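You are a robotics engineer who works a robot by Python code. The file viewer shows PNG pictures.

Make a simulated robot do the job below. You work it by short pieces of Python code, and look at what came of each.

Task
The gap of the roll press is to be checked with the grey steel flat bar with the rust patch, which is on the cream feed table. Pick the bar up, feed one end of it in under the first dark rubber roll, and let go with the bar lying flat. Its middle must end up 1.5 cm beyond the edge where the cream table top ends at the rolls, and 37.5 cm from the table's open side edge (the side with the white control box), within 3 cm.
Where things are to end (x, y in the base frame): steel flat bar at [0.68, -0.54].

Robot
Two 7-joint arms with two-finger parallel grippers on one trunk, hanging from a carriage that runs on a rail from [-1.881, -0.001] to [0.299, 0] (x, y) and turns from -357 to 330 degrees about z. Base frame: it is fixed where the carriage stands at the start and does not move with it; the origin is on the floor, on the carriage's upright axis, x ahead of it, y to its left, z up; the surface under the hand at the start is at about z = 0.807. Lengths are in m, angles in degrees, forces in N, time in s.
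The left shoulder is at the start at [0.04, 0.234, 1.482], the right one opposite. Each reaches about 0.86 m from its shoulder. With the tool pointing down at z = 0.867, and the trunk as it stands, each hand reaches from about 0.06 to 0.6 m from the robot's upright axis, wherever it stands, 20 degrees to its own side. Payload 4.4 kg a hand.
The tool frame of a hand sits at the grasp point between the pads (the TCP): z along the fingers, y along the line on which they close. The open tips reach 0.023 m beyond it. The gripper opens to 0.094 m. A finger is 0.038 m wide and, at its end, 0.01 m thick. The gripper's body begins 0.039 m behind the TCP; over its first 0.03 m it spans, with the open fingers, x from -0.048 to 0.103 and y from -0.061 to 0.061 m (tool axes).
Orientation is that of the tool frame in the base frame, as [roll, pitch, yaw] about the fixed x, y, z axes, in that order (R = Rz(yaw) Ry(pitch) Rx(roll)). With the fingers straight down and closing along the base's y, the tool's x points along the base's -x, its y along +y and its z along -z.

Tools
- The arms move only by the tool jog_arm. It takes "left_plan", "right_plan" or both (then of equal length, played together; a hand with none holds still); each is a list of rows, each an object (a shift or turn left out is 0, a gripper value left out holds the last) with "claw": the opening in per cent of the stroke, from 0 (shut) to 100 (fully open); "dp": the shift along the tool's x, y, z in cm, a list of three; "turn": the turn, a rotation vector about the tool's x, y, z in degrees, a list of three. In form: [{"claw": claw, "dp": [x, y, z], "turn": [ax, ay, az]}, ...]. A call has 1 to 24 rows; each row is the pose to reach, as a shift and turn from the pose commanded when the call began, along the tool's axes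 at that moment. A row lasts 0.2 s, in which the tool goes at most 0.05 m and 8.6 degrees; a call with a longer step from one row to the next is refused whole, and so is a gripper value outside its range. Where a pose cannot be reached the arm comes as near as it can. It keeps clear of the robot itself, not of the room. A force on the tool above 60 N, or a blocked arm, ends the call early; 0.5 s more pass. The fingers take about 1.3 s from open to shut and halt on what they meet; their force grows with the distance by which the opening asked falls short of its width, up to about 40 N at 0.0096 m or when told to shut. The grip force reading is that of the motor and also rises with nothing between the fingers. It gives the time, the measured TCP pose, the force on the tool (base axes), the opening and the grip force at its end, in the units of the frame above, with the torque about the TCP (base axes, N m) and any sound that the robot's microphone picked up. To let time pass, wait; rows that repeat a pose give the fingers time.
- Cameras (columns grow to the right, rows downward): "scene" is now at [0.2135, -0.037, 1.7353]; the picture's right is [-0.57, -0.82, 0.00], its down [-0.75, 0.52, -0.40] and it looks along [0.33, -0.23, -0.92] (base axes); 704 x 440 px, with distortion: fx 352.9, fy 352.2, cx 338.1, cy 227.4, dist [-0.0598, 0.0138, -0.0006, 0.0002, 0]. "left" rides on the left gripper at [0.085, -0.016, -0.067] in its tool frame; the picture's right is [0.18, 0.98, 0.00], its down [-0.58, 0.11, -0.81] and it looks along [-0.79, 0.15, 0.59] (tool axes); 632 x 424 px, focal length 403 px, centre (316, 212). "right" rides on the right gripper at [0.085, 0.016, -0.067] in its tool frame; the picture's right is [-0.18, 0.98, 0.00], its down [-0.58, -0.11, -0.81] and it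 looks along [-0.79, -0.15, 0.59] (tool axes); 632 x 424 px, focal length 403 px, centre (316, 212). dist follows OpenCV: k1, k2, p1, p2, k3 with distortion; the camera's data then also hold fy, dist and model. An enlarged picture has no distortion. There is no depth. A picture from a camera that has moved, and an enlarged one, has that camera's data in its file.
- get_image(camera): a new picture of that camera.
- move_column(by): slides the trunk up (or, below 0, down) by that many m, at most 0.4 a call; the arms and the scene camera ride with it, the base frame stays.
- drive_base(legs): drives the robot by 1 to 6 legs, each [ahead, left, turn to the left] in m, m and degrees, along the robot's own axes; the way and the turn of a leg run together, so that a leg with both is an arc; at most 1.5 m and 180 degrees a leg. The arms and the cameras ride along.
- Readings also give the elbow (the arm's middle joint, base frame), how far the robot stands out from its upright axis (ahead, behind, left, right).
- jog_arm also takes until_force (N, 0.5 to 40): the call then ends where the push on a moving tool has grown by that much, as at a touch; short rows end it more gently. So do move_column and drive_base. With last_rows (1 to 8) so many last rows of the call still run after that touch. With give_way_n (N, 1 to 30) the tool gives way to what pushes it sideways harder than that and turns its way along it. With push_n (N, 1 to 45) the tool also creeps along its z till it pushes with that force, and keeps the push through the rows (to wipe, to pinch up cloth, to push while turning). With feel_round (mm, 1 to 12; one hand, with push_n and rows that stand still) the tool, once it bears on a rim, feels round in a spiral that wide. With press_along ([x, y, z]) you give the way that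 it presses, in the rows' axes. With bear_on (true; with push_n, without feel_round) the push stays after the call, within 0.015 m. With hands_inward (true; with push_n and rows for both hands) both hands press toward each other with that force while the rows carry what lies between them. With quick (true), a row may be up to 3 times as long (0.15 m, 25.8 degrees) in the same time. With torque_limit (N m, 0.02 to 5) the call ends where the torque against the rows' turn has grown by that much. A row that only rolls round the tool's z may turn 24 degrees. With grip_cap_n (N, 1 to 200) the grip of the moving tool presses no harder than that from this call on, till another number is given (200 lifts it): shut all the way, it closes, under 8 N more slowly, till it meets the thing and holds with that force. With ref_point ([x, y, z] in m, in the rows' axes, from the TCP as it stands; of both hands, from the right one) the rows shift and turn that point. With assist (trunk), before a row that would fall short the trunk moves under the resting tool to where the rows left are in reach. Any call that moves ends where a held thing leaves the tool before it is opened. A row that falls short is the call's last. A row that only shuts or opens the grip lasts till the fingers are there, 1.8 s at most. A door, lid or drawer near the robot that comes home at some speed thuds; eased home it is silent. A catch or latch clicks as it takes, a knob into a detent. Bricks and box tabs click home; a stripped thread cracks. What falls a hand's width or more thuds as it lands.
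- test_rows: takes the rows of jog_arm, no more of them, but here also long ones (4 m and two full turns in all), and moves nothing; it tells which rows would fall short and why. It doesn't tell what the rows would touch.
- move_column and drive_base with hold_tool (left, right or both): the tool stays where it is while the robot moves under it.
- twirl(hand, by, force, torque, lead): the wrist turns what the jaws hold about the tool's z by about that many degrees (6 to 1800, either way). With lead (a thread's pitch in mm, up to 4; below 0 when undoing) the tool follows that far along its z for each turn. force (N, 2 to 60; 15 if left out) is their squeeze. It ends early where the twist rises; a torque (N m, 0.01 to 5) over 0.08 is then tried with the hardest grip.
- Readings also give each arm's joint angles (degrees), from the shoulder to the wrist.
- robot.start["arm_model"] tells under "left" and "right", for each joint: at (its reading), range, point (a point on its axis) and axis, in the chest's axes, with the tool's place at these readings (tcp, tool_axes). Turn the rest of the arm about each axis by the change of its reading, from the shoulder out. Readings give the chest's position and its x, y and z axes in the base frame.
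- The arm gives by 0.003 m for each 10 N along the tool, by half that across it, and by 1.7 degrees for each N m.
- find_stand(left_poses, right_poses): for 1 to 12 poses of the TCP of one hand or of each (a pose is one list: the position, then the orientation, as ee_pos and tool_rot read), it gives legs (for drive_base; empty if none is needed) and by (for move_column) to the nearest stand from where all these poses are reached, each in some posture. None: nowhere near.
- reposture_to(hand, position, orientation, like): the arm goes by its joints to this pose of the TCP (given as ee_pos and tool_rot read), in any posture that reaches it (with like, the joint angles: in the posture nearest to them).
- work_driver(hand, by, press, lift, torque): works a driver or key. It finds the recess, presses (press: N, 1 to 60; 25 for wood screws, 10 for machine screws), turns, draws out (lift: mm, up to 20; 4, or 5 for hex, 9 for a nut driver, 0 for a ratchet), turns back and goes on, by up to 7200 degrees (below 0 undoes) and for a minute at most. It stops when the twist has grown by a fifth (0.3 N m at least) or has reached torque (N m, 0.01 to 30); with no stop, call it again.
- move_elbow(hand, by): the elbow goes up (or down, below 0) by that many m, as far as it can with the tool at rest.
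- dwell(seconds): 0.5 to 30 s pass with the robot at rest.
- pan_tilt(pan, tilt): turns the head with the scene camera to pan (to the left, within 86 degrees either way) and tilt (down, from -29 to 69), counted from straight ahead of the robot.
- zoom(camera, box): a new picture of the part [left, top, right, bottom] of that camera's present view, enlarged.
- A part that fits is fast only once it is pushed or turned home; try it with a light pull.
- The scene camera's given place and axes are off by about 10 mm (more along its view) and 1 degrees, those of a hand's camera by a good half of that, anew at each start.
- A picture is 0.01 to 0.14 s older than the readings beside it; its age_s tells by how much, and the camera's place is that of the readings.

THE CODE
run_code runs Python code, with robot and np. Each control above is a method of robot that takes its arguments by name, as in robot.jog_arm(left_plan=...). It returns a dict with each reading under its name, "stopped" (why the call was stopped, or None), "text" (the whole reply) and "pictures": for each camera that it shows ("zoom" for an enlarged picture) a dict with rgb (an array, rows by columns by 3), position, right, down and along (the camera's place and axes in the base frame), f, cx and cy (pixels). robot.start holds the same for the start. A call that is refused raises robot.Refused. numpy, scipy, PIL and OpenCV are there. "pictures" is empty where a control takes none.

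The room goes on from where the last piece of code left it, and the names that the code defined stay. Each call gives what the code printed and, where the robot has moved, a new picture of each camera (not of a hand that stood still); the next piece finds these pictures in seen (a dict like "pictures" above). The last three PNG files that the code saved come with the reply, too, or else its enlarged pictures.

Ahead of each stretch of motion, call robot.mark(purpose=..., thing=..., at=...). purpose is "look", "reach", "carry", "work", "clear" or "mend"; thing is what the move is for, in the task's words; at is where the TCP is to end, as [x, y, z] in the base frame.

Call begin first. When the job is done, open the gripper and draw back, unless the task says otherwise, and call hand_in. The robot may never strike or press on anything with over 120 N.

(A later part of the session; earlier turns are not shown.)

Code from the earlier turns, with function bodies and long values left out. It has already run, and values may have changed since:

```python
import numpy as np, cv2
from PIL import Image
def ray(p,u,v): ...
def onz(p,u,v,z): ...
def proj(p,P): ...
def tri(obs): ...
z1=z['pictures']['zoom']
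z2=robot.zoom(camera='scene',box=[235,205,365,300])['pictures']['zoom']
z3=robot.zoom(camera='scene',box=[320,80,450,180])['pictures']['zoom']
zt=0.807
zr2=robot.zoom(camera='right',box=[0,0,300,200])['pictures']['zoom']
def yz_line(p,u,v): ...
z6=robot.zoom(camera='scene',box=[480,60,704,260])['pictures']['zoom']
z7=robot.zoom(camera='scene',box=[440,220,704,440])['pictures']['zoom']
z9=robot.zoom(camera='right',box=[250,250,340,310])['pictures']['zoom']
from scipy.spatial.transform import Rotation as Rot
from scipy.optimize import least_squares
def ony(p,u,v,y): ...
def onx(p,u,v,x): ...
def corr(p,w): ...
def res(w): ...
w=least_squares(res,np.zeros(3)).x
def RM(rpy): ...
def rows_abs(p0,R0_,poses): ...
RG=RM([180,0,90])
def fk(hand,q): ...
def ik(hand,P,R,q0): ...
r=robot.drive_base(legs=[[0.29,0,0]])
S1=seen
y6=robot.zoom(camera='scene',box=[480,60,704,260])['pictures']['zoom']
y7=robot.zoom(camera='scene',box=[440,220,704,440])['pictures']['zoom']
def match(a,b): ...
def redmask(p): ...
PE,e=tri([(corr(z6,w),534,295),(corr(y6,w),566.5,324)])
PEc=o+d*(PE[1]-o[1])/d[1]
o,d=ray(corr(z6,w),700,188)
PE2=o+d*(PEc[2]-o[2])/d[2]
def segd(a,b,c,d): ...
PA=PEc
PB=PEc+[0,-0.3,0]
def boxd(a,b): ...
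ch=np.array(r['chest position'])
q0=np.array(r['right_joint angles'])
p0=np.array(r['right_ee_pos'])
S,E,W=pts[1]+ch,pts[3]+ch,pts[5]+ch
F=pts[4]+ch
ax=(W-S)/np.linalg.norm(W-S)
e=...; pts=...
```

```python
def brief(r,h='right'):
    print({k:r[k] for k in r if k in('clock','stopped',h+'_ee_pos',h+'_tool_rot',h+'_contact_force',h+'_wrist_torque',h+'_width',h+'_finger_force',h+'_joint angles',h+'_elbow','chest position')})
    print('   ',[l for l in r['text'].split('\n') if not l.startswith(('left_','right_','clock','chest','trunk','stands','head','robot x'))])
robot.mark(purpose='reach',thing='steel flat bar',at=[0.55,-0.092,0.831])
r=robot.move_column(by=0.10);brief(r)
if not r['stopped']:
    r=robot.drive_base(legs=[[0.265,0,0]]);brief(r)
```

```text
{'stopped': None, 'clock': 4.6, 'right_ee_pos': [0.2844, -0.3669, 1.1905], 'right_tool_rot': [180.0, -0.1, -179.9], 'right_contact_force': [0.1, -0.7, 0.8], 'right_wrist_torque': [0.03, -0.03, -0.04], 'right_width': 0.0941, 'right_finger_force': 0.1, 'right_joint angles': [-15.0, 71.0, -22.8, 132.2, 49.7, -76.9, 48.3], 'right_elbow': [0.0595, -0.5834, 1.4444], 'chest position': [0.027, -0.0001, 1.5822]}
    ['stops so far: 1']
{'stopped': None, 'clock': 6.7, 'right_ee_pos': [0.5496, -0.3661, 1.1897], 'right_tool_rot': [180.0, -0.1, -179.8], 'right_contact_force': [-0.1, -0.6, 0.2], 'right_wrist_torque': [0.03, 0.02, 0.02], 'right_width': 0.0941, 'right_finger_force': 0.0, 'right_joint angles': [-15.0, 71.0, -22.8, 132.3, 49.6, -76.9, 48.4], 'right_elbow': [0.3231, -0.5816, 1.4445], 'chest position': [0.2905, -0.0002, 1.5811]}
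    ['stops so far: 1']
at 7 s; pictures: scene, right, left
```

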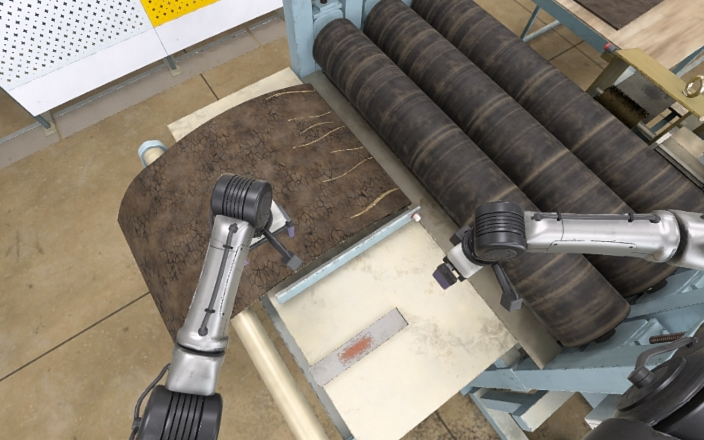

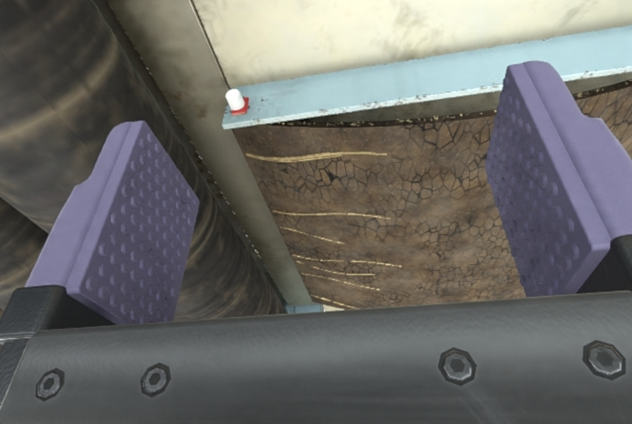

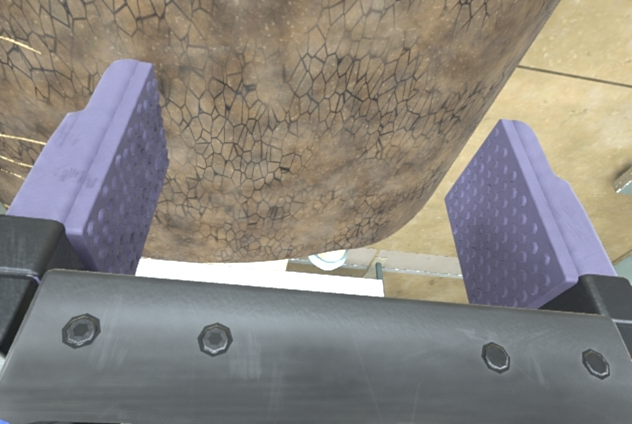

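```python
S2=seen
x1=robot.zoom(camera='scene',box=[295,295,425,400])['pictures']['zoom']
x2=robot.zoom(camera='scene',box=[470,260,660,400])['pictures']['zoom']
x3=robot.zoom(camera='right',box=[180,60,330,160])['pictures']['zoom']
print(proj(S2['scene'],PEc))
```

```text
[751.6008 361.5002]
at 7 s; pictures: 030_zoom.png, 031_zoom.png, 032_zoom.png
```

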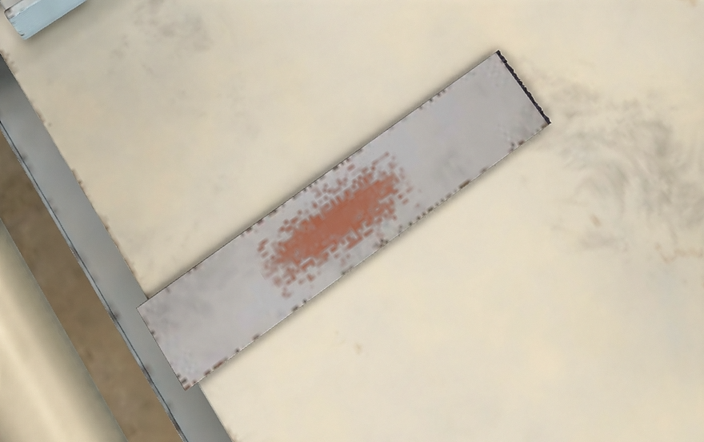

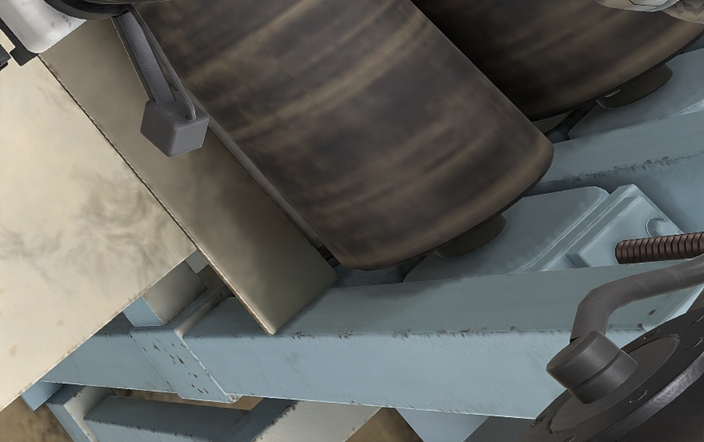

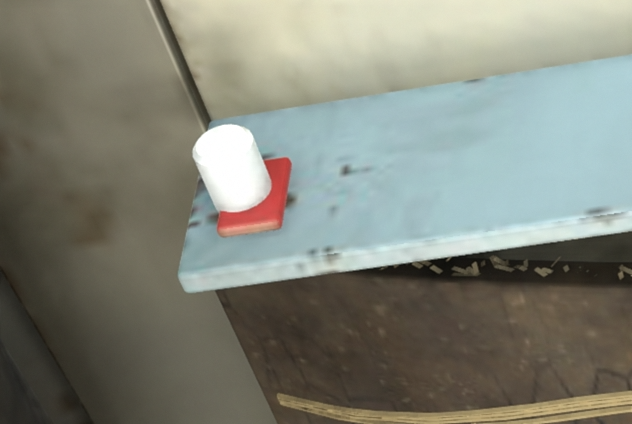

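```python
C=[]
for uv1,uv0 in zip([(498,50),(551,123),(187,391),(136,308)],[(537,56),(590,128),(162,398),(112,317)]):
    print(onz(corr(x1,w),*uv1,zt+0.006),tri([(corr(x1,w),*uv1),(corr(z2,w),*uv0)]))
    C.append(onz(corr(x1,w),*uv1,zt+0.006))
print('centre',np.mean(C,0))
print('table corner',onz(corr(x2,w),196,249,zt),'plate',onz(corr(x2,w),272,335,zt),onz(corr(x2,w),338,275,zt))
print('stud',tri([(x3,223,146),(z9,263,196)]),'fence foot',tri([(x3,211,122),(z9,223,86)]),'top',tri([(x3,179,274),(z9,208,352)]))
ch=np.array(r['chest position'])-[0,0,0.1];q=np.array(r['right_joint angles']);p0=np.array(r['right_ee_pos'])-[0,0,0.1]
lp=[a+ch for a in fk('left',r['left_joint angles'])[2]]
for s in np.linspace(0.05,1,20):
    P=p0*(1-s)+np.array([0.55,-0.092,0.90])*s
    q,e=ik('right',P-ch,RM([180,0,180-90*s]),q);pts=fk('right',q)[2]
    if round(s*20)%2==0: print(round(s,2),q.round(0),pts[3]+ch,round(segd(pts[3]+ch,pts[5]+ch,PA,PB),3),round(segd(pts[3]+ch,pts[5]+ch,lp[3],lp[5]),3))
```

```text
[ 0.5799 -0.2911  0.813 ] (array([ 0.58  , -0.2918,  0.8114]), [np.float64(0.0003197964520906739), np.float64(0.0003197964520906279)])
[ 0.5196 -0.2907  0.813 ] (array([ 0.5196, -0.2904,  0.8148]), [np.float64(0.00020626966652957304), np.float64(0.00020626966652937903)])
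[0.5188 0.0094 0.813 ] (array([0.5188, 0.0095, 0.8144]), [np.float64(0.00014643949431106547), np.float64(0.00014643949431107043)])
[0.5792 0.0104 0.813 ] (array([0.5795, 0.0108, 0.8095]), [np.float64(0.0001677391097257095), np.float64(0.00016773910972573005)])
centre [ 0.5494 -0.1405  0.813 ]
table corner [ 0.3043 -0.5183  0.807 ] plate [ 0.2123 -0.5209  0.807 ] [ 0.2138 -0.6113  0.807 ]
stud (array([ 0.7497, -0.5063,  0.8543]), [np.float64(0.00022052541017457007), np.float64(0.00022052541017451377)]) fence foot (array([ 0.7702, -0.5232,  0.8121]), [np.float64(0.0003247930987441056), np.float64(0.0003247930987441456)]) top (array([ 0.7694, -0.523 ,  0.8833]), [np.float64(0.0002375687927165004), np.float64(0.0002375687927164581)])
0.1 [-12.  63. -25. 132.  44. -83.  57.] [ 0.319  -0.5616  1.2963] 0.156 0.371
0.2 [-11.  56. -27. 130.  39. -87.  65.] [ 0.3151 -0.5351  1.256 ] 0.159 0.354
0.3 [-10.  49. -29. 128.  34. -90.  73.] [ 0.311  -0.5058  1.2217] 0.174 0.337
0.4 [-10.  42. -31. 126.  29. -92.  80.] [ 0.3064 -0.4742  1.1926] 0.196 0.322
0.5 [-10.  36. -32. 123.  23. -93.  88.] [ 0.3011 -0.4411  1.1685] 0.222 0.308
0.6 [-11.  30. -32. 120.  18. -93.  95.] [ 0.2955 -0.4069  1.149 ] 0.249 0.296
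0.7 [-11.  24. -33. 116.  14. -93. 102.] [ 0.2899 -0.3721  1.1337] 0.277 0.285
0.8 [-11.  18. -33. 111.   9. -91. 109.] [ 0.2849 -0.3371  1.1224] 0.306 0.275
0.9 [-12.  13. -33. 106.   4. -90. 116.] [ 0.2809 -0.3022  1.1148] 0.335 0.268
1.0 [-12.   8. -32. 101.  -0. -87. 123.] [ 0.2785 -0.2678  1.1104] 0.363 0.263
at 7 s; pictures: none, as the robot has not moved
```

```python
def ease(n,k=3):
    v=np.minimum(1,np.minimum(np.arange(1,n+1),np.arange(n,0,-1))/k);return np.cumsum(v)/v.sum()
def slerp(Ra,Rb,s): return Ra@Rot.from_rotvec(s*Rot.from_matrix(Ra.T@Rb).as_rotvec()).as_matrix()
p0=np.array(r['right_ee_pos']);Ra=RM(r['right_tool_rot'])
goal=np.array([0.5495,-0.094,0.99])
ps=[(p0+(goal-p0)*s,slerp(Ra,RG,s),100-12*s) for s in ease(13)]
robot.mark(purpose='reach',thing='steel flat bar',at=[0.5495,-0.094,0.831])
r=robot.jog_arm(right_plan=rows_abs(p0,Ra,ps));brief(r)
if not r['stopped'] and np.linalg.norm(np.array(r['right_ee_pos'])-goal)<0.01:
    r=robot.move_column(by=-0.11);brief(r)
```

```text
{'stopped': None, 'clock': 9.8, 'right_ee_pos': [0.5506, -0.0941, 0.9893], 'right_tool_rot': [179.9, 0.0, 89.9], 'right_contact_force': [0.7, 0.5, 0.2], 'right_wrist_torque': [0.0, 0.0, 0.0], 'right_width': 0.0841, 'right_finger_force': 0.0, 'right_joint angles': [-12.4, 7.2, -31.3, 99.4, -0.4, -85.0, 122.3], 'right_elbow': [0.2799, -0.2629, 1.2129], 'chest position': [0.291, -0.0003, 1.581]}
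    ["right joints allow a turn about the tool's z of: [60.0, -360.0]", 'stops so far: 1']
{'stopped': None, 'clock': 11.7, 'right_ee_pos': [0.5505, -0.093, 0.8799], 'right_tool_rot': [179.8, -0.1, 90.0], 'right_contact_force': [0.2, -0.9, -0.8], 'right_wrist_torque': [-0.01, 0.01, -0.01], 'right_width': 0.0841, 'right_finger_force': 0.1, 'right_joint angles': [-12.3, 7.5, -31.5, 99.5, -0.1, -85.0, 122.4], 'right_elbow': [0.2781, -0.2676, 1.1013], 'chest position': [0.2916, 0.0001, 1.4725]}
    ['stops so far: 1']
at 12 s; pictures: scene, right, left
```

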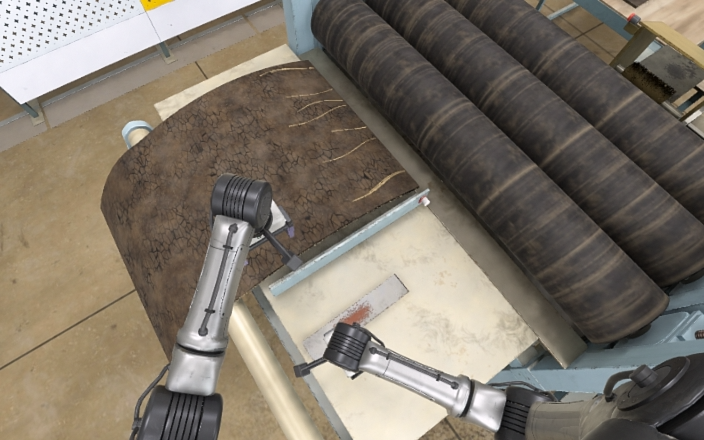

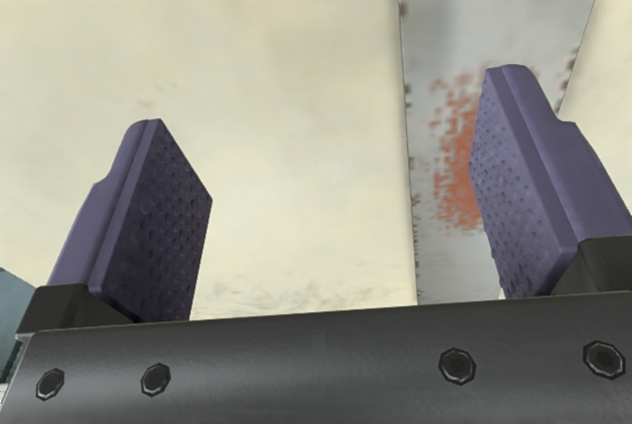

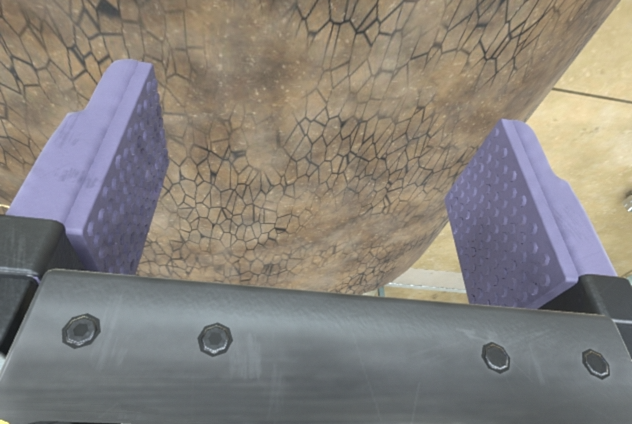

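```python
S3=seen;p=S3['right']
print({a:b for a,b in p.items() if a!='rgb'})
print([onz(p,*uv,zt+0.006) for uv in [(399,2),(408,150),(416,302),(595,2),(561,112),(500,295)]])
print([proj(p,P) for P in ([0.52,-0.09,0.813],[0.58,-0.09,0.813],[0.52,-0.25,0.813],[0.58,-0.25,0.813])])
T=np.array(r['right_ee_pos'])
print('tips',[proj(p,T+[sx*0.042,sy*0.019,-0.023]) for sx in(-1,1) for sy in (1,-1)])
x4=robot.zoom(camera='scene',box=[285,260,425,390])['pictures']['zoom']
print([proj(corr(x4,w),c) for c in C], proj(corr(x4,w),T))
```

```text
{'position': array([ 0.565 , -0.0086,  0.9478]), 'right': array([ 0.9827, -0.1851,  0.0014]), 'down': array([-0.111 , -0.5835,  0.8045]), 'along': array([-0.1481, -0.7908, -0.5939]), 'f': 402.6, 'cx': 316.0, 'cy': 212.0, 'age_s': 0.111}
[array([ 0.58  , -0.0784,  0.813 ]), array([ 0.5826, -0.1482,  0.813 ]), array([ 0.5882, -0.3238,  0.813 ]), array([ 0.6437, -0.0904,  0.813 ]), array([ 0.6462, -0.1376,  0.813 ]), array([ 0.6527, -0.3226,  0.813 ])]
[array([237.8131,  62.9043]), array([399.8535,  34.7329]), array([316.3958, 266.2443]), array([404.7415, 258.0604])]
tips [array([162.3163, 110.719 ]), array([214.0091, 193.7764]), array([470.5041,  61.3855]), array([456.7504, 163.5478])]
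[array([509.6269, 129.8701]), array([558.0818, 195.2896]), array([228.1981, 438.0061]), array([181.9361, 362.3993])] [324.513  304.8184]
at 12 s; pictures: 036_zoom.png
```

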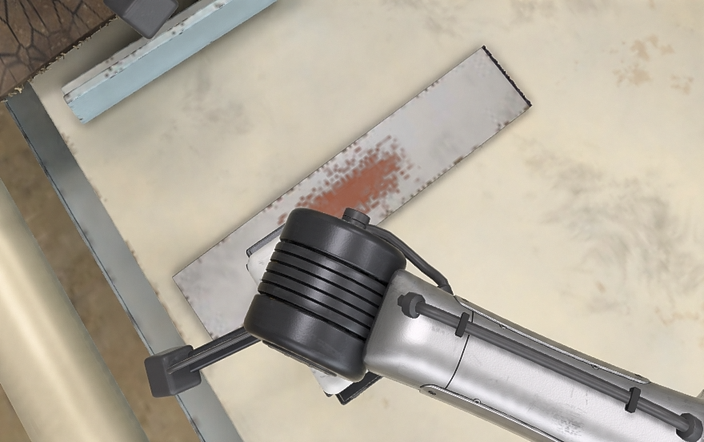

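```python
print('fence end now',onz(corr(x4,w),84,124,zt),'before',onz(corr(x1,w),27,40,zt))
print('table corner px predicted',proj(corr(S3['scene'],w),[0.3043,-0.5183,zt]),'stud',proj(corr(S3['scene'],w),[0.752,-0.507,0.853]))
C2=[onz(corr(x4,w),*uv,zt+0.006) for uv in [(484,45),(532,105),(172,277)]]
print(C2);cen=(C2[1]+C2[2])/2;u=C2[2]-C2[0];print(cen,np.linalg.norm(u),np.degrees(np.arctan2(u[1],u[0])))
g=robot.get_image(camera='right');pp=g['pictures']['right']
x5=robot.zoom(camera='scene',box=[285,260,425,390])['pictures']['zoom']
gray=cv2.GaussianBlur(pp['rgb'][...,0].astype(float),(0,0),0.8)
Lp=[];Rp=[]
for v in range(4,298,6):
    d=np.diff(gray[v,385:430]);Lp.append(onz(pp,385+np.argmin(d)+0.5,v,zt+0.006))
for v in range(4,105,5):
    d=np.diff(gray[v,555:605]);Rp.append(onz(pp,555+np.argmax(d)+0.5,v,zt+0.006))
Lp=np.array(Lp);Rp=np.array(Rp)
a=np.polyfit(Lp[:,1],Lp[:,0],1);b=np.polyfit(Rp[:,1],Rp[:,0],1)
print(np.degrees(a[0]),np.degrees(b[0]),np.polyval(a,-0.13),np.polyval(b,-0.13))
```

```text
fence end now [ 0.7716 -0.017   0.807 ] before [ 0.7733 -0.0185  0.807 ]
table corner px predicted [537.7635 337.4213] stud [427.4645 202.5358]
[array([ 0.6456, -0.3167,  0.813 ]), array([ 0.5856, -0.318 ,  0.813 ]), array([ 0.6336, -0.0145,  0.813 ])]
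[ 0.6096 -0.1663  0.813 ] 0.3023924219384048 92.27086007772733
-2.1857599181384746 -1.9967467154198058 0.581236933313021 0.644865399937329
at 12 s; pictures: 038_zoom.png
```

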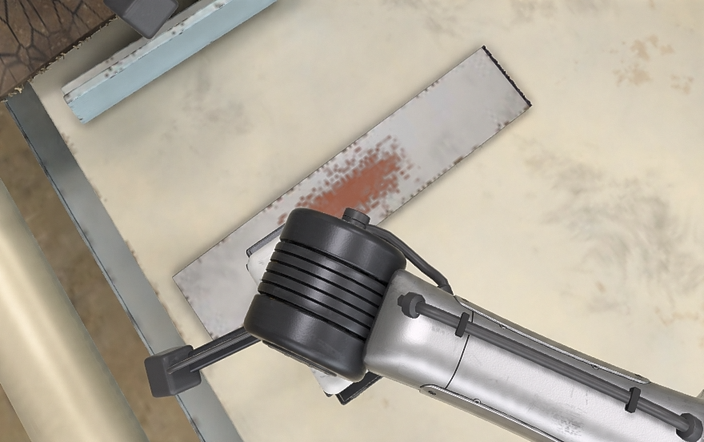

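```python
p0=np.array(r['right_ee_pos']);Ra=RM(r['right_tool_rot'])
RG2=RM([180,0,92.2])
goal=np.array([0.6088,-0.121,0.846])
e=ease(5,2)
ps=[(p0+(goal-p0)*np.array([s,s,s**1.6]),slerp(Ra,RG2,s),None) for s in e]
robot.mark(purpose='reach',thing='steel flat bar',at=[0.6088,-0.121,0.831])
r=robot.jog_arm(right_plan=rows_abs(p0,Ra,ps));brief(r)
```

```text
{'stopped': None, 'clock': 13.5, 'right_ee_pos': [0.6082, -0.1224, 0.8464], 'right_tool_rot': [-179.8, 0.2, 91.9], 'right_contact_force': [-0.5, -0.7, -0.7], 'right_wrist_torque': [0.04, -0.04, 0.02], 'right_width': 0.0841, 'right_finger_force': 0.0, 'right_joint angles': [-4.3, 7.5, -28.5, 87.0, 4.6, -79.9, 116.3], 'right_elbow': [0.3316, -0.2708, 1.1], 'chest position': [0.2914, 0.0002, 1.4724]}
    ["right joints allow a turn about the tool's z of: [70.0, -360.0]", 'stops so far: 1']
at 13 s; pictures: scene, right
```

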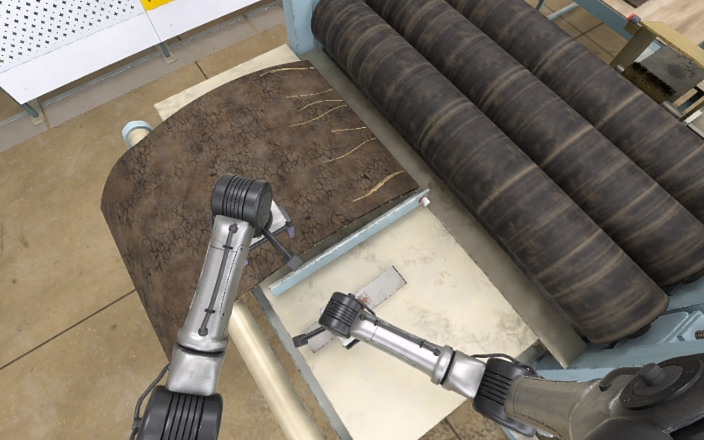

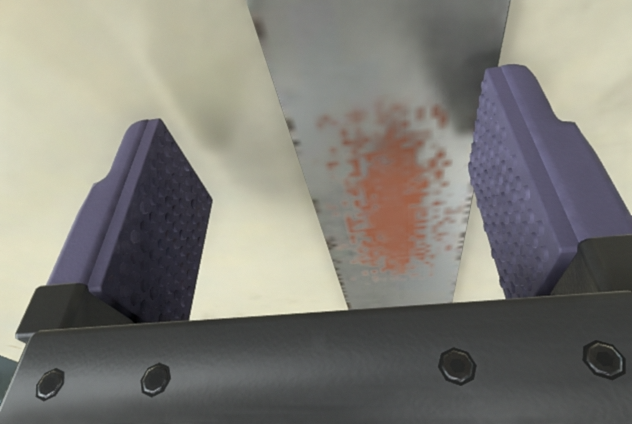

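```python
S4=seen;p=S4['right']
print([onz(p,*uv,zt+0.006) for uv in [(247,2),(298,155),(349,306),(510,2),(500,62),(470,205),(453,300)]])
print(np.mean([onz(p,*uv,zt+0.011) for uv in [(247,2),(510,2)]],0))
x6=robot.zoom(camera='scene',box=[285,260,425,390])['pictures']['zoom']
g=robot.get_image(camera='right');print(g['text'])
Image.fromarray(np.hstack([x5['rgb'],x6['rgb']])).save('cmp.png');Image.fromarray(g['pictures']['right']['rgb']).save('r.png')
```

```text
[array([ 0.5965, -0.083 ,  0.813 ]), array([ 0.599 , -0.1376,  0.813 ]), array([ 0.6057, -0.2733,  0.813 ]), array([ 0.6606, -0.0926,  0.813 ]), array([ 0.6618, -0.1095,  0.813 ]), array([ 0.6637, -0.1767,  0.813 ]), array([ 0.6683, -0.273 ,  0.813 ])]
[ 0.6282 -0.0853  0.818 ]
taken
at 13 s; pictures: cmp.png, r.png
```

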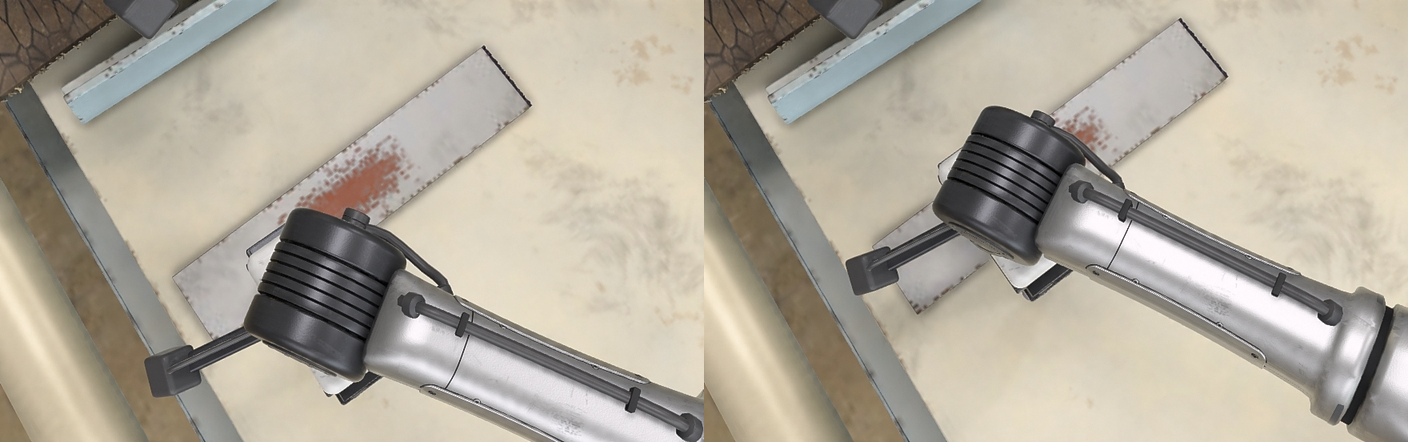

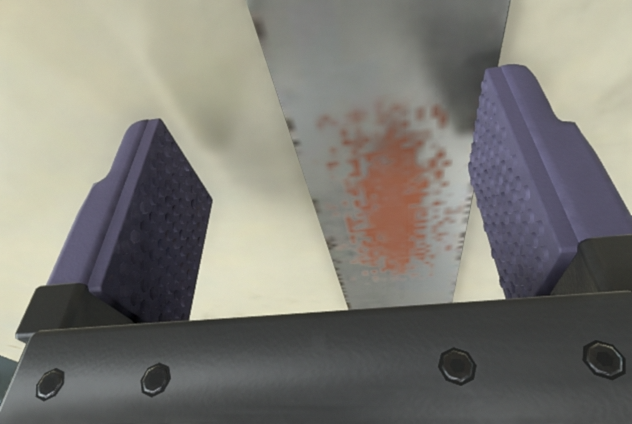

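```python
C3=[onz(corr(x6,w),*uv,zt+0.006) for uv in [(1181-704,18),(1228-704,76),(917-704,315),(872-704,243)]]
print(C3,np.mean(C3,0));u=C3[3]+C3[2]-C3[0]-C3[1];print(np.degrees(np.arctan2(u[1],u[0])))
r=robot.dwell(seconds=0.7);brief(r)
x7=robot.zoom(camera='scene',box=[285,260,425,390])['pictures']['zoom']
g=robot.get_image(camera='right')['pictures']['right']
print((np.abs(x7['rgb'].astype(int)-x6['rgb']).max(2)>40).sum(),(np.abs(g['rgb'].astype(int)-p['rgb']).max(2)>40).sum())
```

```text
[array([ 0.6666, -0.3258,  0.813 ]), array([ 0.6073, -0.3273,  0.813 ]), array([ 0.5938, -0.0255,  0.813 ]), array([ 0.6559, -0.0247,  0.813 ])] [ 0.6309 -0.1758  0.813 ]
92.29312787764509
{'stopped': None, 'clock': 14.2, 'right_ee_pos': [0.6082, -0.1225, 0.8466], 'right_tool_rot': [-179.9, 0.2, 91.9], 'right_contact_force': [-0.2, 0.1, 0.1], 'right_wrist_torque': [0.01, 0.02, 0.01], 'right_width': 0.0841, 'right_finger_force': 0.0, 'right_joint angles': [-4.3, 7.5, -28.5, 87.0, 4.6, -79.9, 116.3], 'right_elbow': [0.3316, -0.2708, 1.1], 'chest position': [0.2915, 0.0002, 1.4724]}
    ['stops so far: 1']
777 10
at 14 s; pictures: scene, 044_zoom.png
```

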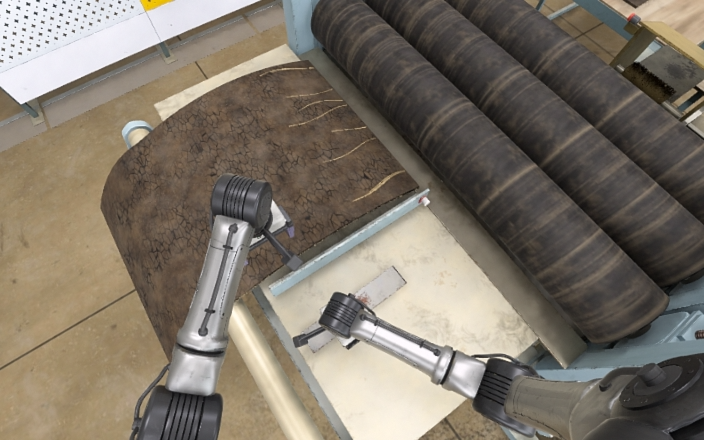

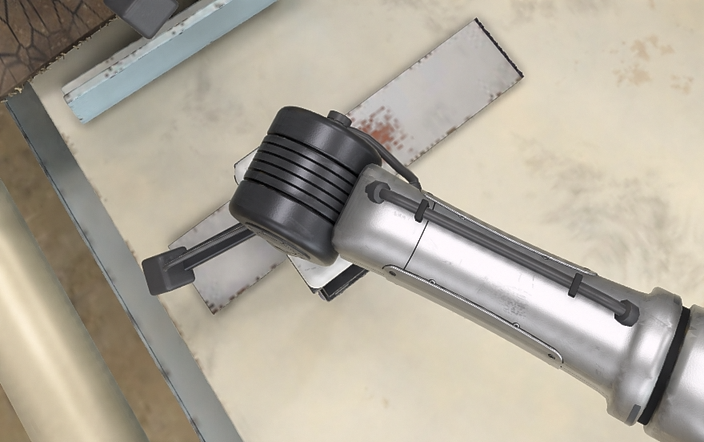

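```python
p0=np.array(r['right_ee_pos']);Ra=RM(r['right_tool_rot'])
RG2=RM([180,0,92.3])
ps=[([0.614,-0.1247,0.846],slerp(Ra,RG2,0.3),None),([0.621,-0.127,0.845],slerp(Ra,RG2,0.6),None),([0.626,-0.129,0.843],RG2,None),([0.6285,-0.130,0.839],RG2,None)]
ps+=[([0.6285,-0.130,z_],RG2,None) for z_ in np.arange(0.837,0.8255,-0.0015)]
robot.mark(purpose='reach',thing='steel flat bar',at=[0.6285,-0.130,0.831])
r=robot.jog_arm(right_plan=rows_abs(p0,Ra,ps),until_force=3);brief(r)
```

```text
{'stopped': "stopped in row 10 (right hand): the force on the tool changed by as much as was asked; the commanded pose now lies on the row's line, as far along as the tool got", 'clock': 16.8, 'right_ee_pos': [0.6293, -0.1284, 0.8327], 'right_tool_rot': [179.9, -0.3, 92.5], 'right_contact_force': [0.3, -0.1, 0.3], 'right_wrist_torque': [0.01, 0.02, 0.0], 'right_width': 0.0841, 'right_finger_force': 0.1, 'right_joint angles': [-1.5, 7.1, -27.6, 81.7, 5.9, -77.0, 114.1], 'right_elbow': [0.3515, -0.2673, 1.097], 'chest position': [0.2915, 0.0001, 1.4724]}
    ["right joints allow a turn about the tool's z of: [80.0, -360.0]", 'stops so far: 1', "stopped in row 10 (right hand): the force on the tool changed by as much as was asked; the commanded pose now lies on the row's line, as far along as the tool got"]
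at 17 s; pictures: scene, right
```

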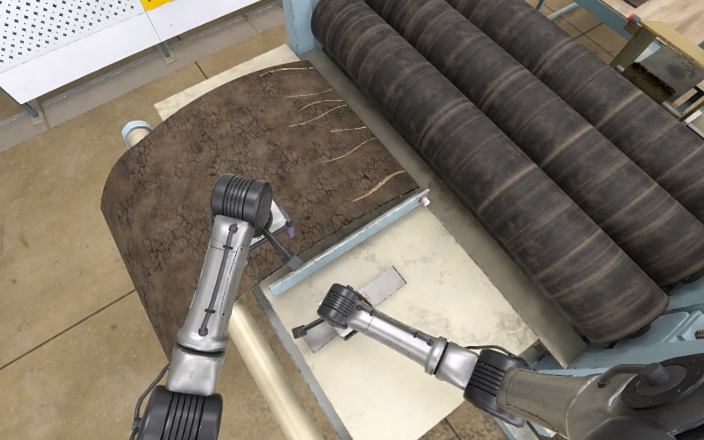

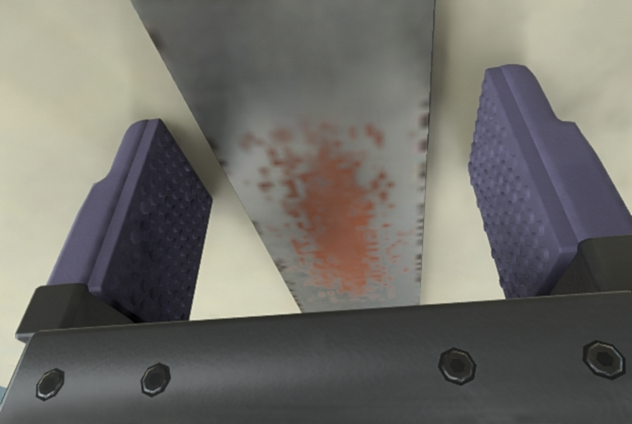

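```python
S5=seen;p=S5['right'];T=np.array(r['right_ee_pos']);Ra=RM(r['right_tool_rot'])
for uv in [(160,119),(212.5,200),(487,69),(469,165)]: print(Ra.T@(onz(p,*uv,T[2]-0.023)-T))
for uv in [(131,2),(302,312),(435,2),(419,303)]: print('bar',Ra.T@(onz(p,*uv,T[2]-0.023)-T))
a=robot.zoom(camera='right',box=[110,100,290,220]);b=robot.zoom(camera='right',box=[390,55,570,175])
```

```text
[ 0.015  -0.0441  0.023 ]
[-0.0235 -0.0438  0.0228]
[0.0148 0.0465 0.0232]
[-0.0215  0.0461  0.023 ]
bar [ 0.0471 -0.0342  0.0232]
bar [-0.1304 -0.0335  0.0223]
bar [0.0347 0.0325 0.0232]
bar [-0.1302  0.032   0.0224]
at 17 s; pictures: 049_zoom.png, 050_zoom.png
```

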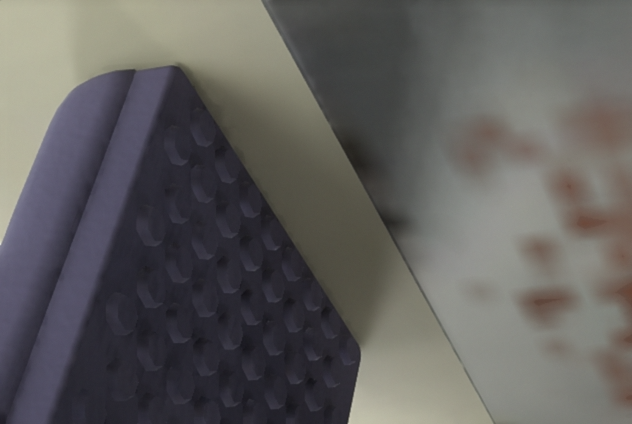

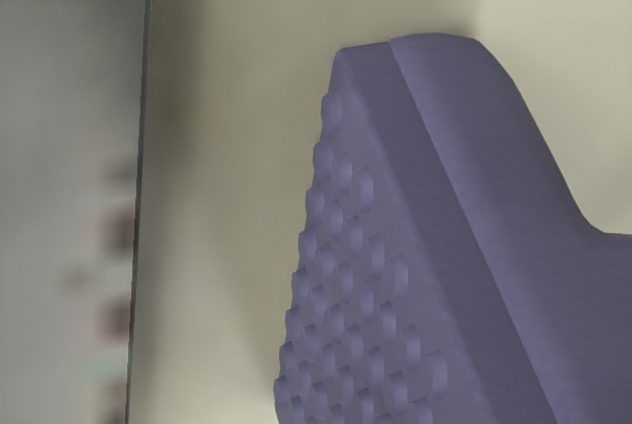

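```python
robot.mark(purpose='reach',thing='steel flat bar',at=[0.6285,-0.129,0.833])
r=robot.jog_arm(right_plan=[{'claw':0}]);brief(r)
rg=r
if not r['stopped'] and 0.054<r['right_width']<0.063:
    Gp=r['pictures']
    robot.mark(purpose='carry',thing='steel flat bar',at=[0.68,-0.493,0.833])
    r=robot.jog_arm(right_plan=[{'dp':[0,0,-d]} for d in (0.3,1.0,1.9,2.6,3.0)]);brief(r)
```

```text
{'stopped': None, 'clock': 18.2, 'right_ee_pos': [0.629, -0.1283, 0.8327], 'right_tool_rot': [179.9, -0.3, 92.4], 'right_contact_force': [-0.4, -0.2, 0.7], 'right_wrist_torque': [-0.01, 0.11, 0.03], 'right_width': 0.0597, 'right_finger_force': 39.9, 'right_joint angles': [-1.6, 7.1, -27.5, 81.8, 5.9, -77.0, 114.2], 'right_elbow': [0.347, -0.2683, 1.0952], 'chest position': [0.2915, 0.0002, 1.4724]}
    ["right joints allow a turn about the tool's z of: [80.0, -360.0]", 'stops so far: 1']
{'stopped': None, 'clock': 19.7, 'right_ee_pos': [0.6274, -0.1294, 0.8631], 'right_tool_rot': [179.9, -0.9, 92.4], 'right_contact_force': [0.3, -0.5, -8.3], 'right_wrist_torque': [0.43, 0.02, -0.04], 'right_width': 0.0597, 'right_finger_force': 39.9, 'right_joint angles': [-2.8, 7.8, -26.6, 88.6, 6.6, -82.3, 114.0], 'right_elbow': [0.3439, -0.2722, 1.0936], 'chest position': [0.2912, 0.0002, 1.4724]}
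    ["right joints allow a turn about the tool's z of: [70.0, -360.0]", 'stops so far: 1']
at 20 s; pictures: scene, right
```

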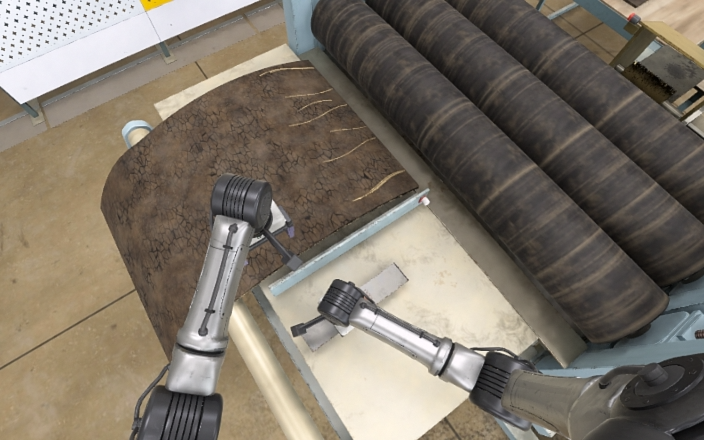

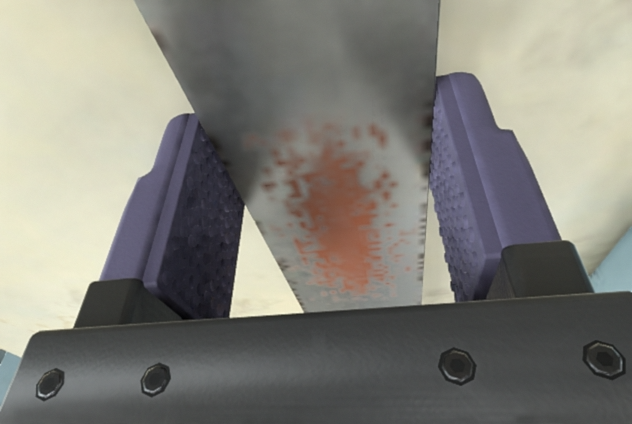

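```python
S6=seen
def edges(p):
    g=cv2.GaussianBlur(p['rgb'][...,1].astype(float),(0,0),1.0);out=[]
    for v,(l0,l1),(r0,r1) in [(10,(125,160),(425,455)),(55,(150,185),(425,452)),(270,(270,295),(415,435)),(296,(285,310),(412,435))]:
        def sub(d,i): return i+0.5*(d[i-1]-d[i+1])/(d[i-1]-2*d[i]+d[i+1])
        row=g[v-2:v+3].mean(0)
        d=-np.diff(row[l0:l1]);a=l0+sub(d,np.argmax(d[1:-1])+1);d=np.diff(row[r0:r1]);b=r0+sub(d,np.argmax(d[1:-1])+1)
        out.append((round(a,1),round(b,1),round(b-a,1)))
    return np.array(out)
if 'right' in Gp: print(edges(Gp['right']))
print(edges(S6['right']))
x8=robot.zoom(camera='scene',box=[400,90,690,360])['pictures']['zoom']
Ps=[]
for A_ in (z6,z3,z1,y6):
    Ps+=[X for u,X in match(corr(A_,w),corr(x8,w))]
Ps=np.array(Ps);sel=Ps[(Ps[:,1]<-0.57)&(Ps[:,1]>-0.76)&(Ps[:,2]>0.85)&(Ps[:,2]<1.06)&(Ps[:,0]>0.28)]
print(len(sel))
lines=[(corr(z3,w),450,262,1),(corr(z3,w),700,85,-1),(zr2,130,155,1),(corr(x2,w),480,75,-1)]
def f(c):
    o=list(np.hypot(sel[:,1]-c[0],sel[:,2]-c[1])-c[2])
    for p_,u,v,sg in lines:
        O,d=yz_line(p_,u,v);q=c[:2]-O;o.append(2*(abs(d[0]*q[1]-d[1]*q[0])-c[2]))
    return o
s=least_squares(f,[-0.69,0.92,0.1],loss='soft_l1',f_scale=0.002);print(s.x,'bottom',s.x[1]-s.x[2],'front',s.x[0]+s.x[2],np.median(np.abs(s.fun)),s.fun[-4:])
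tb=Ps[(Ps[:,1]>-0.52)&(Ps[:,2]>0.78)&(Ps[:,2]<0.84)&(Ps[:,0]<0.75)&(Ps[:,0]>0.31)];print(len(tb),np.median(tb[:,2]) if len(tb) else None)
x9=robot.zoom(camera='scene',box=[510,300,610,380])['pictures']['zoom']
x10=robot.zoom(camera='scene',box=[280,15,360,85])['pictures']['zoom']
```

```text
[[138.  439.  301. ]
 [162.7 436.1 273.4]
 [280.1 422.7 142.6]
 [294.3 421.1 126.8]]
11
[-0.6608  0.9336  0.0903] bottom 0.8432999578245197 front -0.5705697246507527 0.000321402006888058 [-0.0049  0.0138  0.0033 -0.0032]
2 0.8027617342611966
at 20 s; pictures: 054_zoom.png, 055_zoom.png, 056_zoom.png
```

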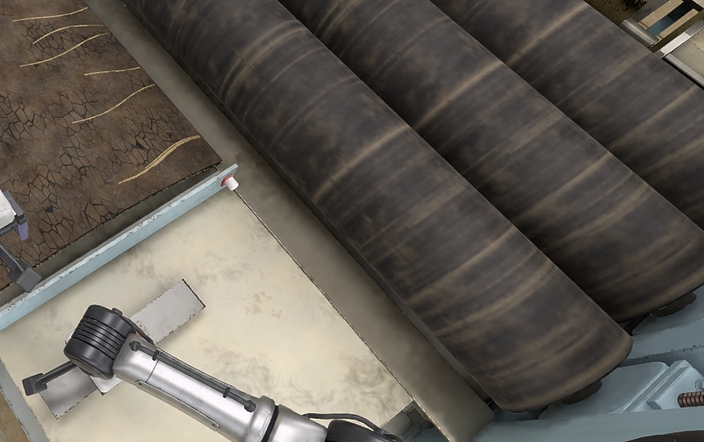

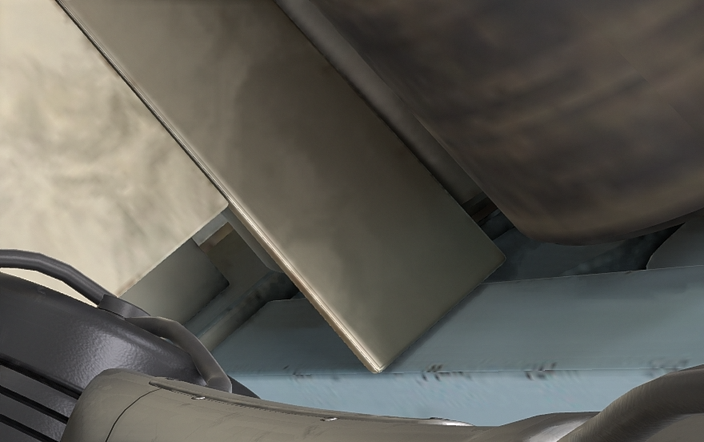

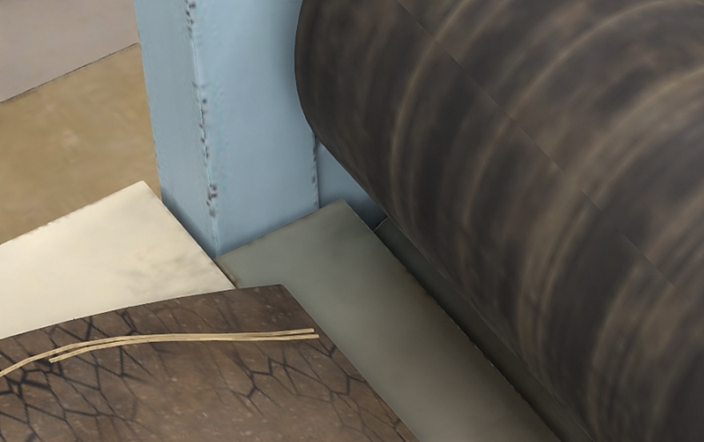

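```python
p0=np.array(r['right_ee_pos']);Ra=RM(r['right_tool_rot'])
RF=RM([180,-0.1,90])
goal=np.array([0.68,-0.375,0.839])
def ss(x): x=np.clip(x,0,1);return x*x*(3-2*x)
ps=[]
for s in ease(12,3):
    P=np.array([p0[0]+(goal[0]-p0[0])*ss(s/0.75),p0[1]+(goal[1]-p0[1])*s,p0[2]+(goal[2]-p0[2])*ss((s-0.25)/0.65)])
    ps.append((P,slerp(Ra,RF,ss(s/0.7)),None))
robot.mark(purpose='carry',thing='steel flat bar',at=[0.68,-0.492,0.833])
r=robot.jog_arm(right_plan=rows_abs(p0,Ra,ps));brief(r)
x11=robot.zoom(camera='scene',box=[360,175,510,305])['pictures']['zoom']
```

```text
{'stopped': None, 'clock': 23.1, 'right_ee_pos': [0.6813, -0.3751, 0.841], 'right_tool_rot': [180.0, 0.8, 90.3], 'right_contact_force': [-0.7, -0.9, -8.4], 'right_wrist_torque': [0.46, 0.02, 0.0], 'right_width': 0.0597, 'right_finger_force': 39.8, 'right_joint angles': [3.2, 25.0, -13.8, 72.8, 25.6, -71.9, 94.9], 'right_elbow': [0.3812, -0.3873, 1.1327], 'chest position': [0.2912, 0.0005, 1.473]}
    ["right joints allow a turn about the tool's z of: [120.0, -300.0]", 'stops so far: 1']
at 23 s; pictures: scene, right, 058_zoom.png
```

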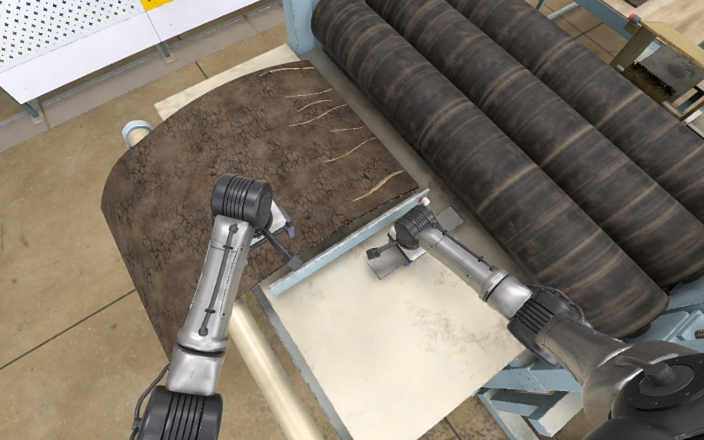

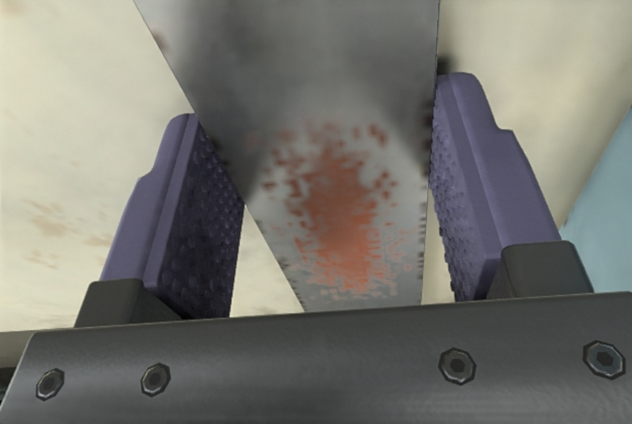

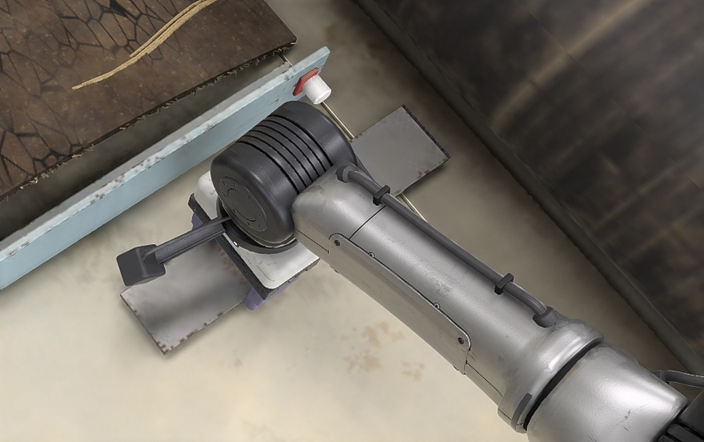

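```python
X=corr(x11,w)
C4=[onz(X,403,104,0.826),onz(X,451,157,0.826),onz(X,164,353,0.821),onz(X,120,294,0.821)]
print(C4,np.mean(C4,0))
print('edge',onz(X,335,117,0.809),onz(X,424,220,0.809))
print('side',onz(corr(x9,w),228,204,0.809),onz(corr(x9,w),125,290,0.809))
```

```text
[array([ 0.7131, -0.572 ,  0.826 ]), array([ 0.6524, -0.5719,  0.826 ]), array([ 0.6521, -0.2704,  0.821 ]), array([ 0.7111, -0.2702,  0.821 ])] [ 0.6822 -0.4211  0.8235]
edge [ 0.7405 -0.5242  0.809 ] [ 0.6242 -0.5234  0.809 ]
side [ 0.3023 -0.5173  0.809 ] [ 0.3024 -0.4473  0.809 ]
at 23 s; pictures: none, as the robot has not moved
```

```python
p0=np.array(r['right_ee_pos']);Ra=RM(r['right_tool_rot'])
RF=RM([180,0.0,90])
goal=np.array([0.6795,-0.4925,0.8372])
ps=[]
for s in np.linspace(1/24,1,24):
    k=ss(s/0.3)
    ps.append((p0+(goal-p0)*np.array([k,s,k]),slerp(Ra,RF,k),None))
robot.mark(purpose='carry',thing='steel flat bar',at=[0.68,-0.492,0.833])
r=robot.jog_arm(right_plan=rows_abs(p0,Ra,ps),until_force=6);brief(r)
x12=robot.zoom(camera='scene',box=[370,150,520,280])['pictures']['zoom']
```

```text
{'stopped': None, 'clock': 28.3, 'right_ee_pos': [0.6794, -0.4937, 0.8383], 'right_tool_rot': [180.0, 0.3, 90.0], 'right_contact_force': [-0.2, -0.5, -8.1], 'right_wrist_torque': [0.48, 0.03, 0.04], 'right_width': 0.0597, 'right_finger_force': 39.9, 'right_joint angles': [6.9, 31.2, -8.6, 58.7, 34.9, -66.1, 80.1], 'right_elbow': [0.4016, -0.4216, 1.1573], 'chest position': [0.2902, -0.0002, 1.4723]}
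    ["right joints allow a turn about the tool's z of: [150.0, -270.0]", 'stops so far: 1']
at 28 s; pictures: scene, right, 061_zoom.png
```

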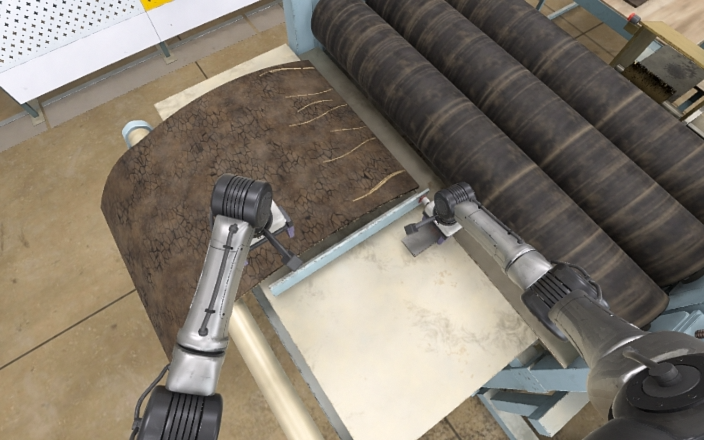

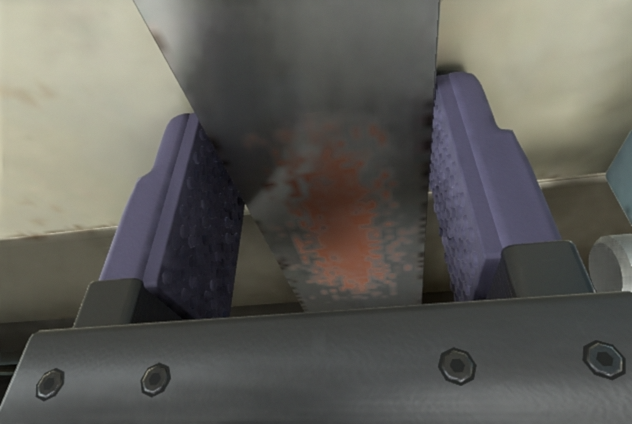

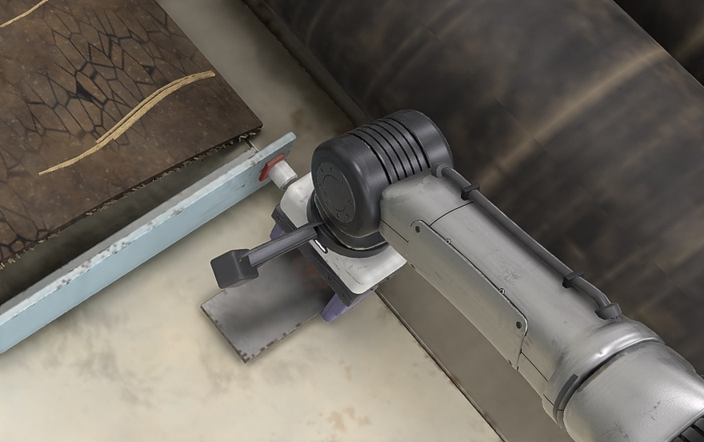

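```python
p0=np.array(r['right_ee_pos']);Ra=RM(r['right_tool_rot'])
RF=RM([180,-0.7,90])
ps=[(p0+[0,0.001*min(1,s*2),-0.010*s],slerp(Ra,RF,min(1,s/0.75)),None) for s in np.linspace(1/8,1,8)]
robot.mark(purpose='carry',thing='steel flat bar',at=[0.68,-0.492,0.833])
r=robot.jog_arm(right_plan=rows_abs(p0,Ra,ps),until_force=8);brief(r)
x13=robot.zoom(camera='scene',box=[370,150,520,280])['pictures']['zoom']
```

```text
{'stopped': "stopped in row 7 (right hand): the force on the tool changed by as much as was asked; the commanded pose now lies on the row's line, as far along as the tool got", 'clock': 30.2, 'right_ee_pos': [0.6785, -0.4915, 0.8344], 'right_tool_rot': [179.9, 0.7, 89.9], 'right_contact_force': [-0.8, 1.2, -8.2], 'right_wrist_torque': [0.43, -0.01, 0.01], 'right_width': 0.0597, 'right_finger_force': 40.0, 'right_joint angles': [6.8, 30.9, -8.7, 58.3, 34.2, -65.3, 80.6], 'right_elbow': [0.4012, -0.4245, 1.1549], 'chest position': [0.2902, -0.0002, 1.4722]}
    ["right joints allow a turn about the tool's z of: [150.0, -270.0]", 'stops so far: 1', "stopped in row 7 (right hand): the force on the tool changed by as much as was asked; the commanded pose now lies on the row's line, as far along as the tool got"]
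at 30 s; pictures: scene, right, 064_zoom.png
```

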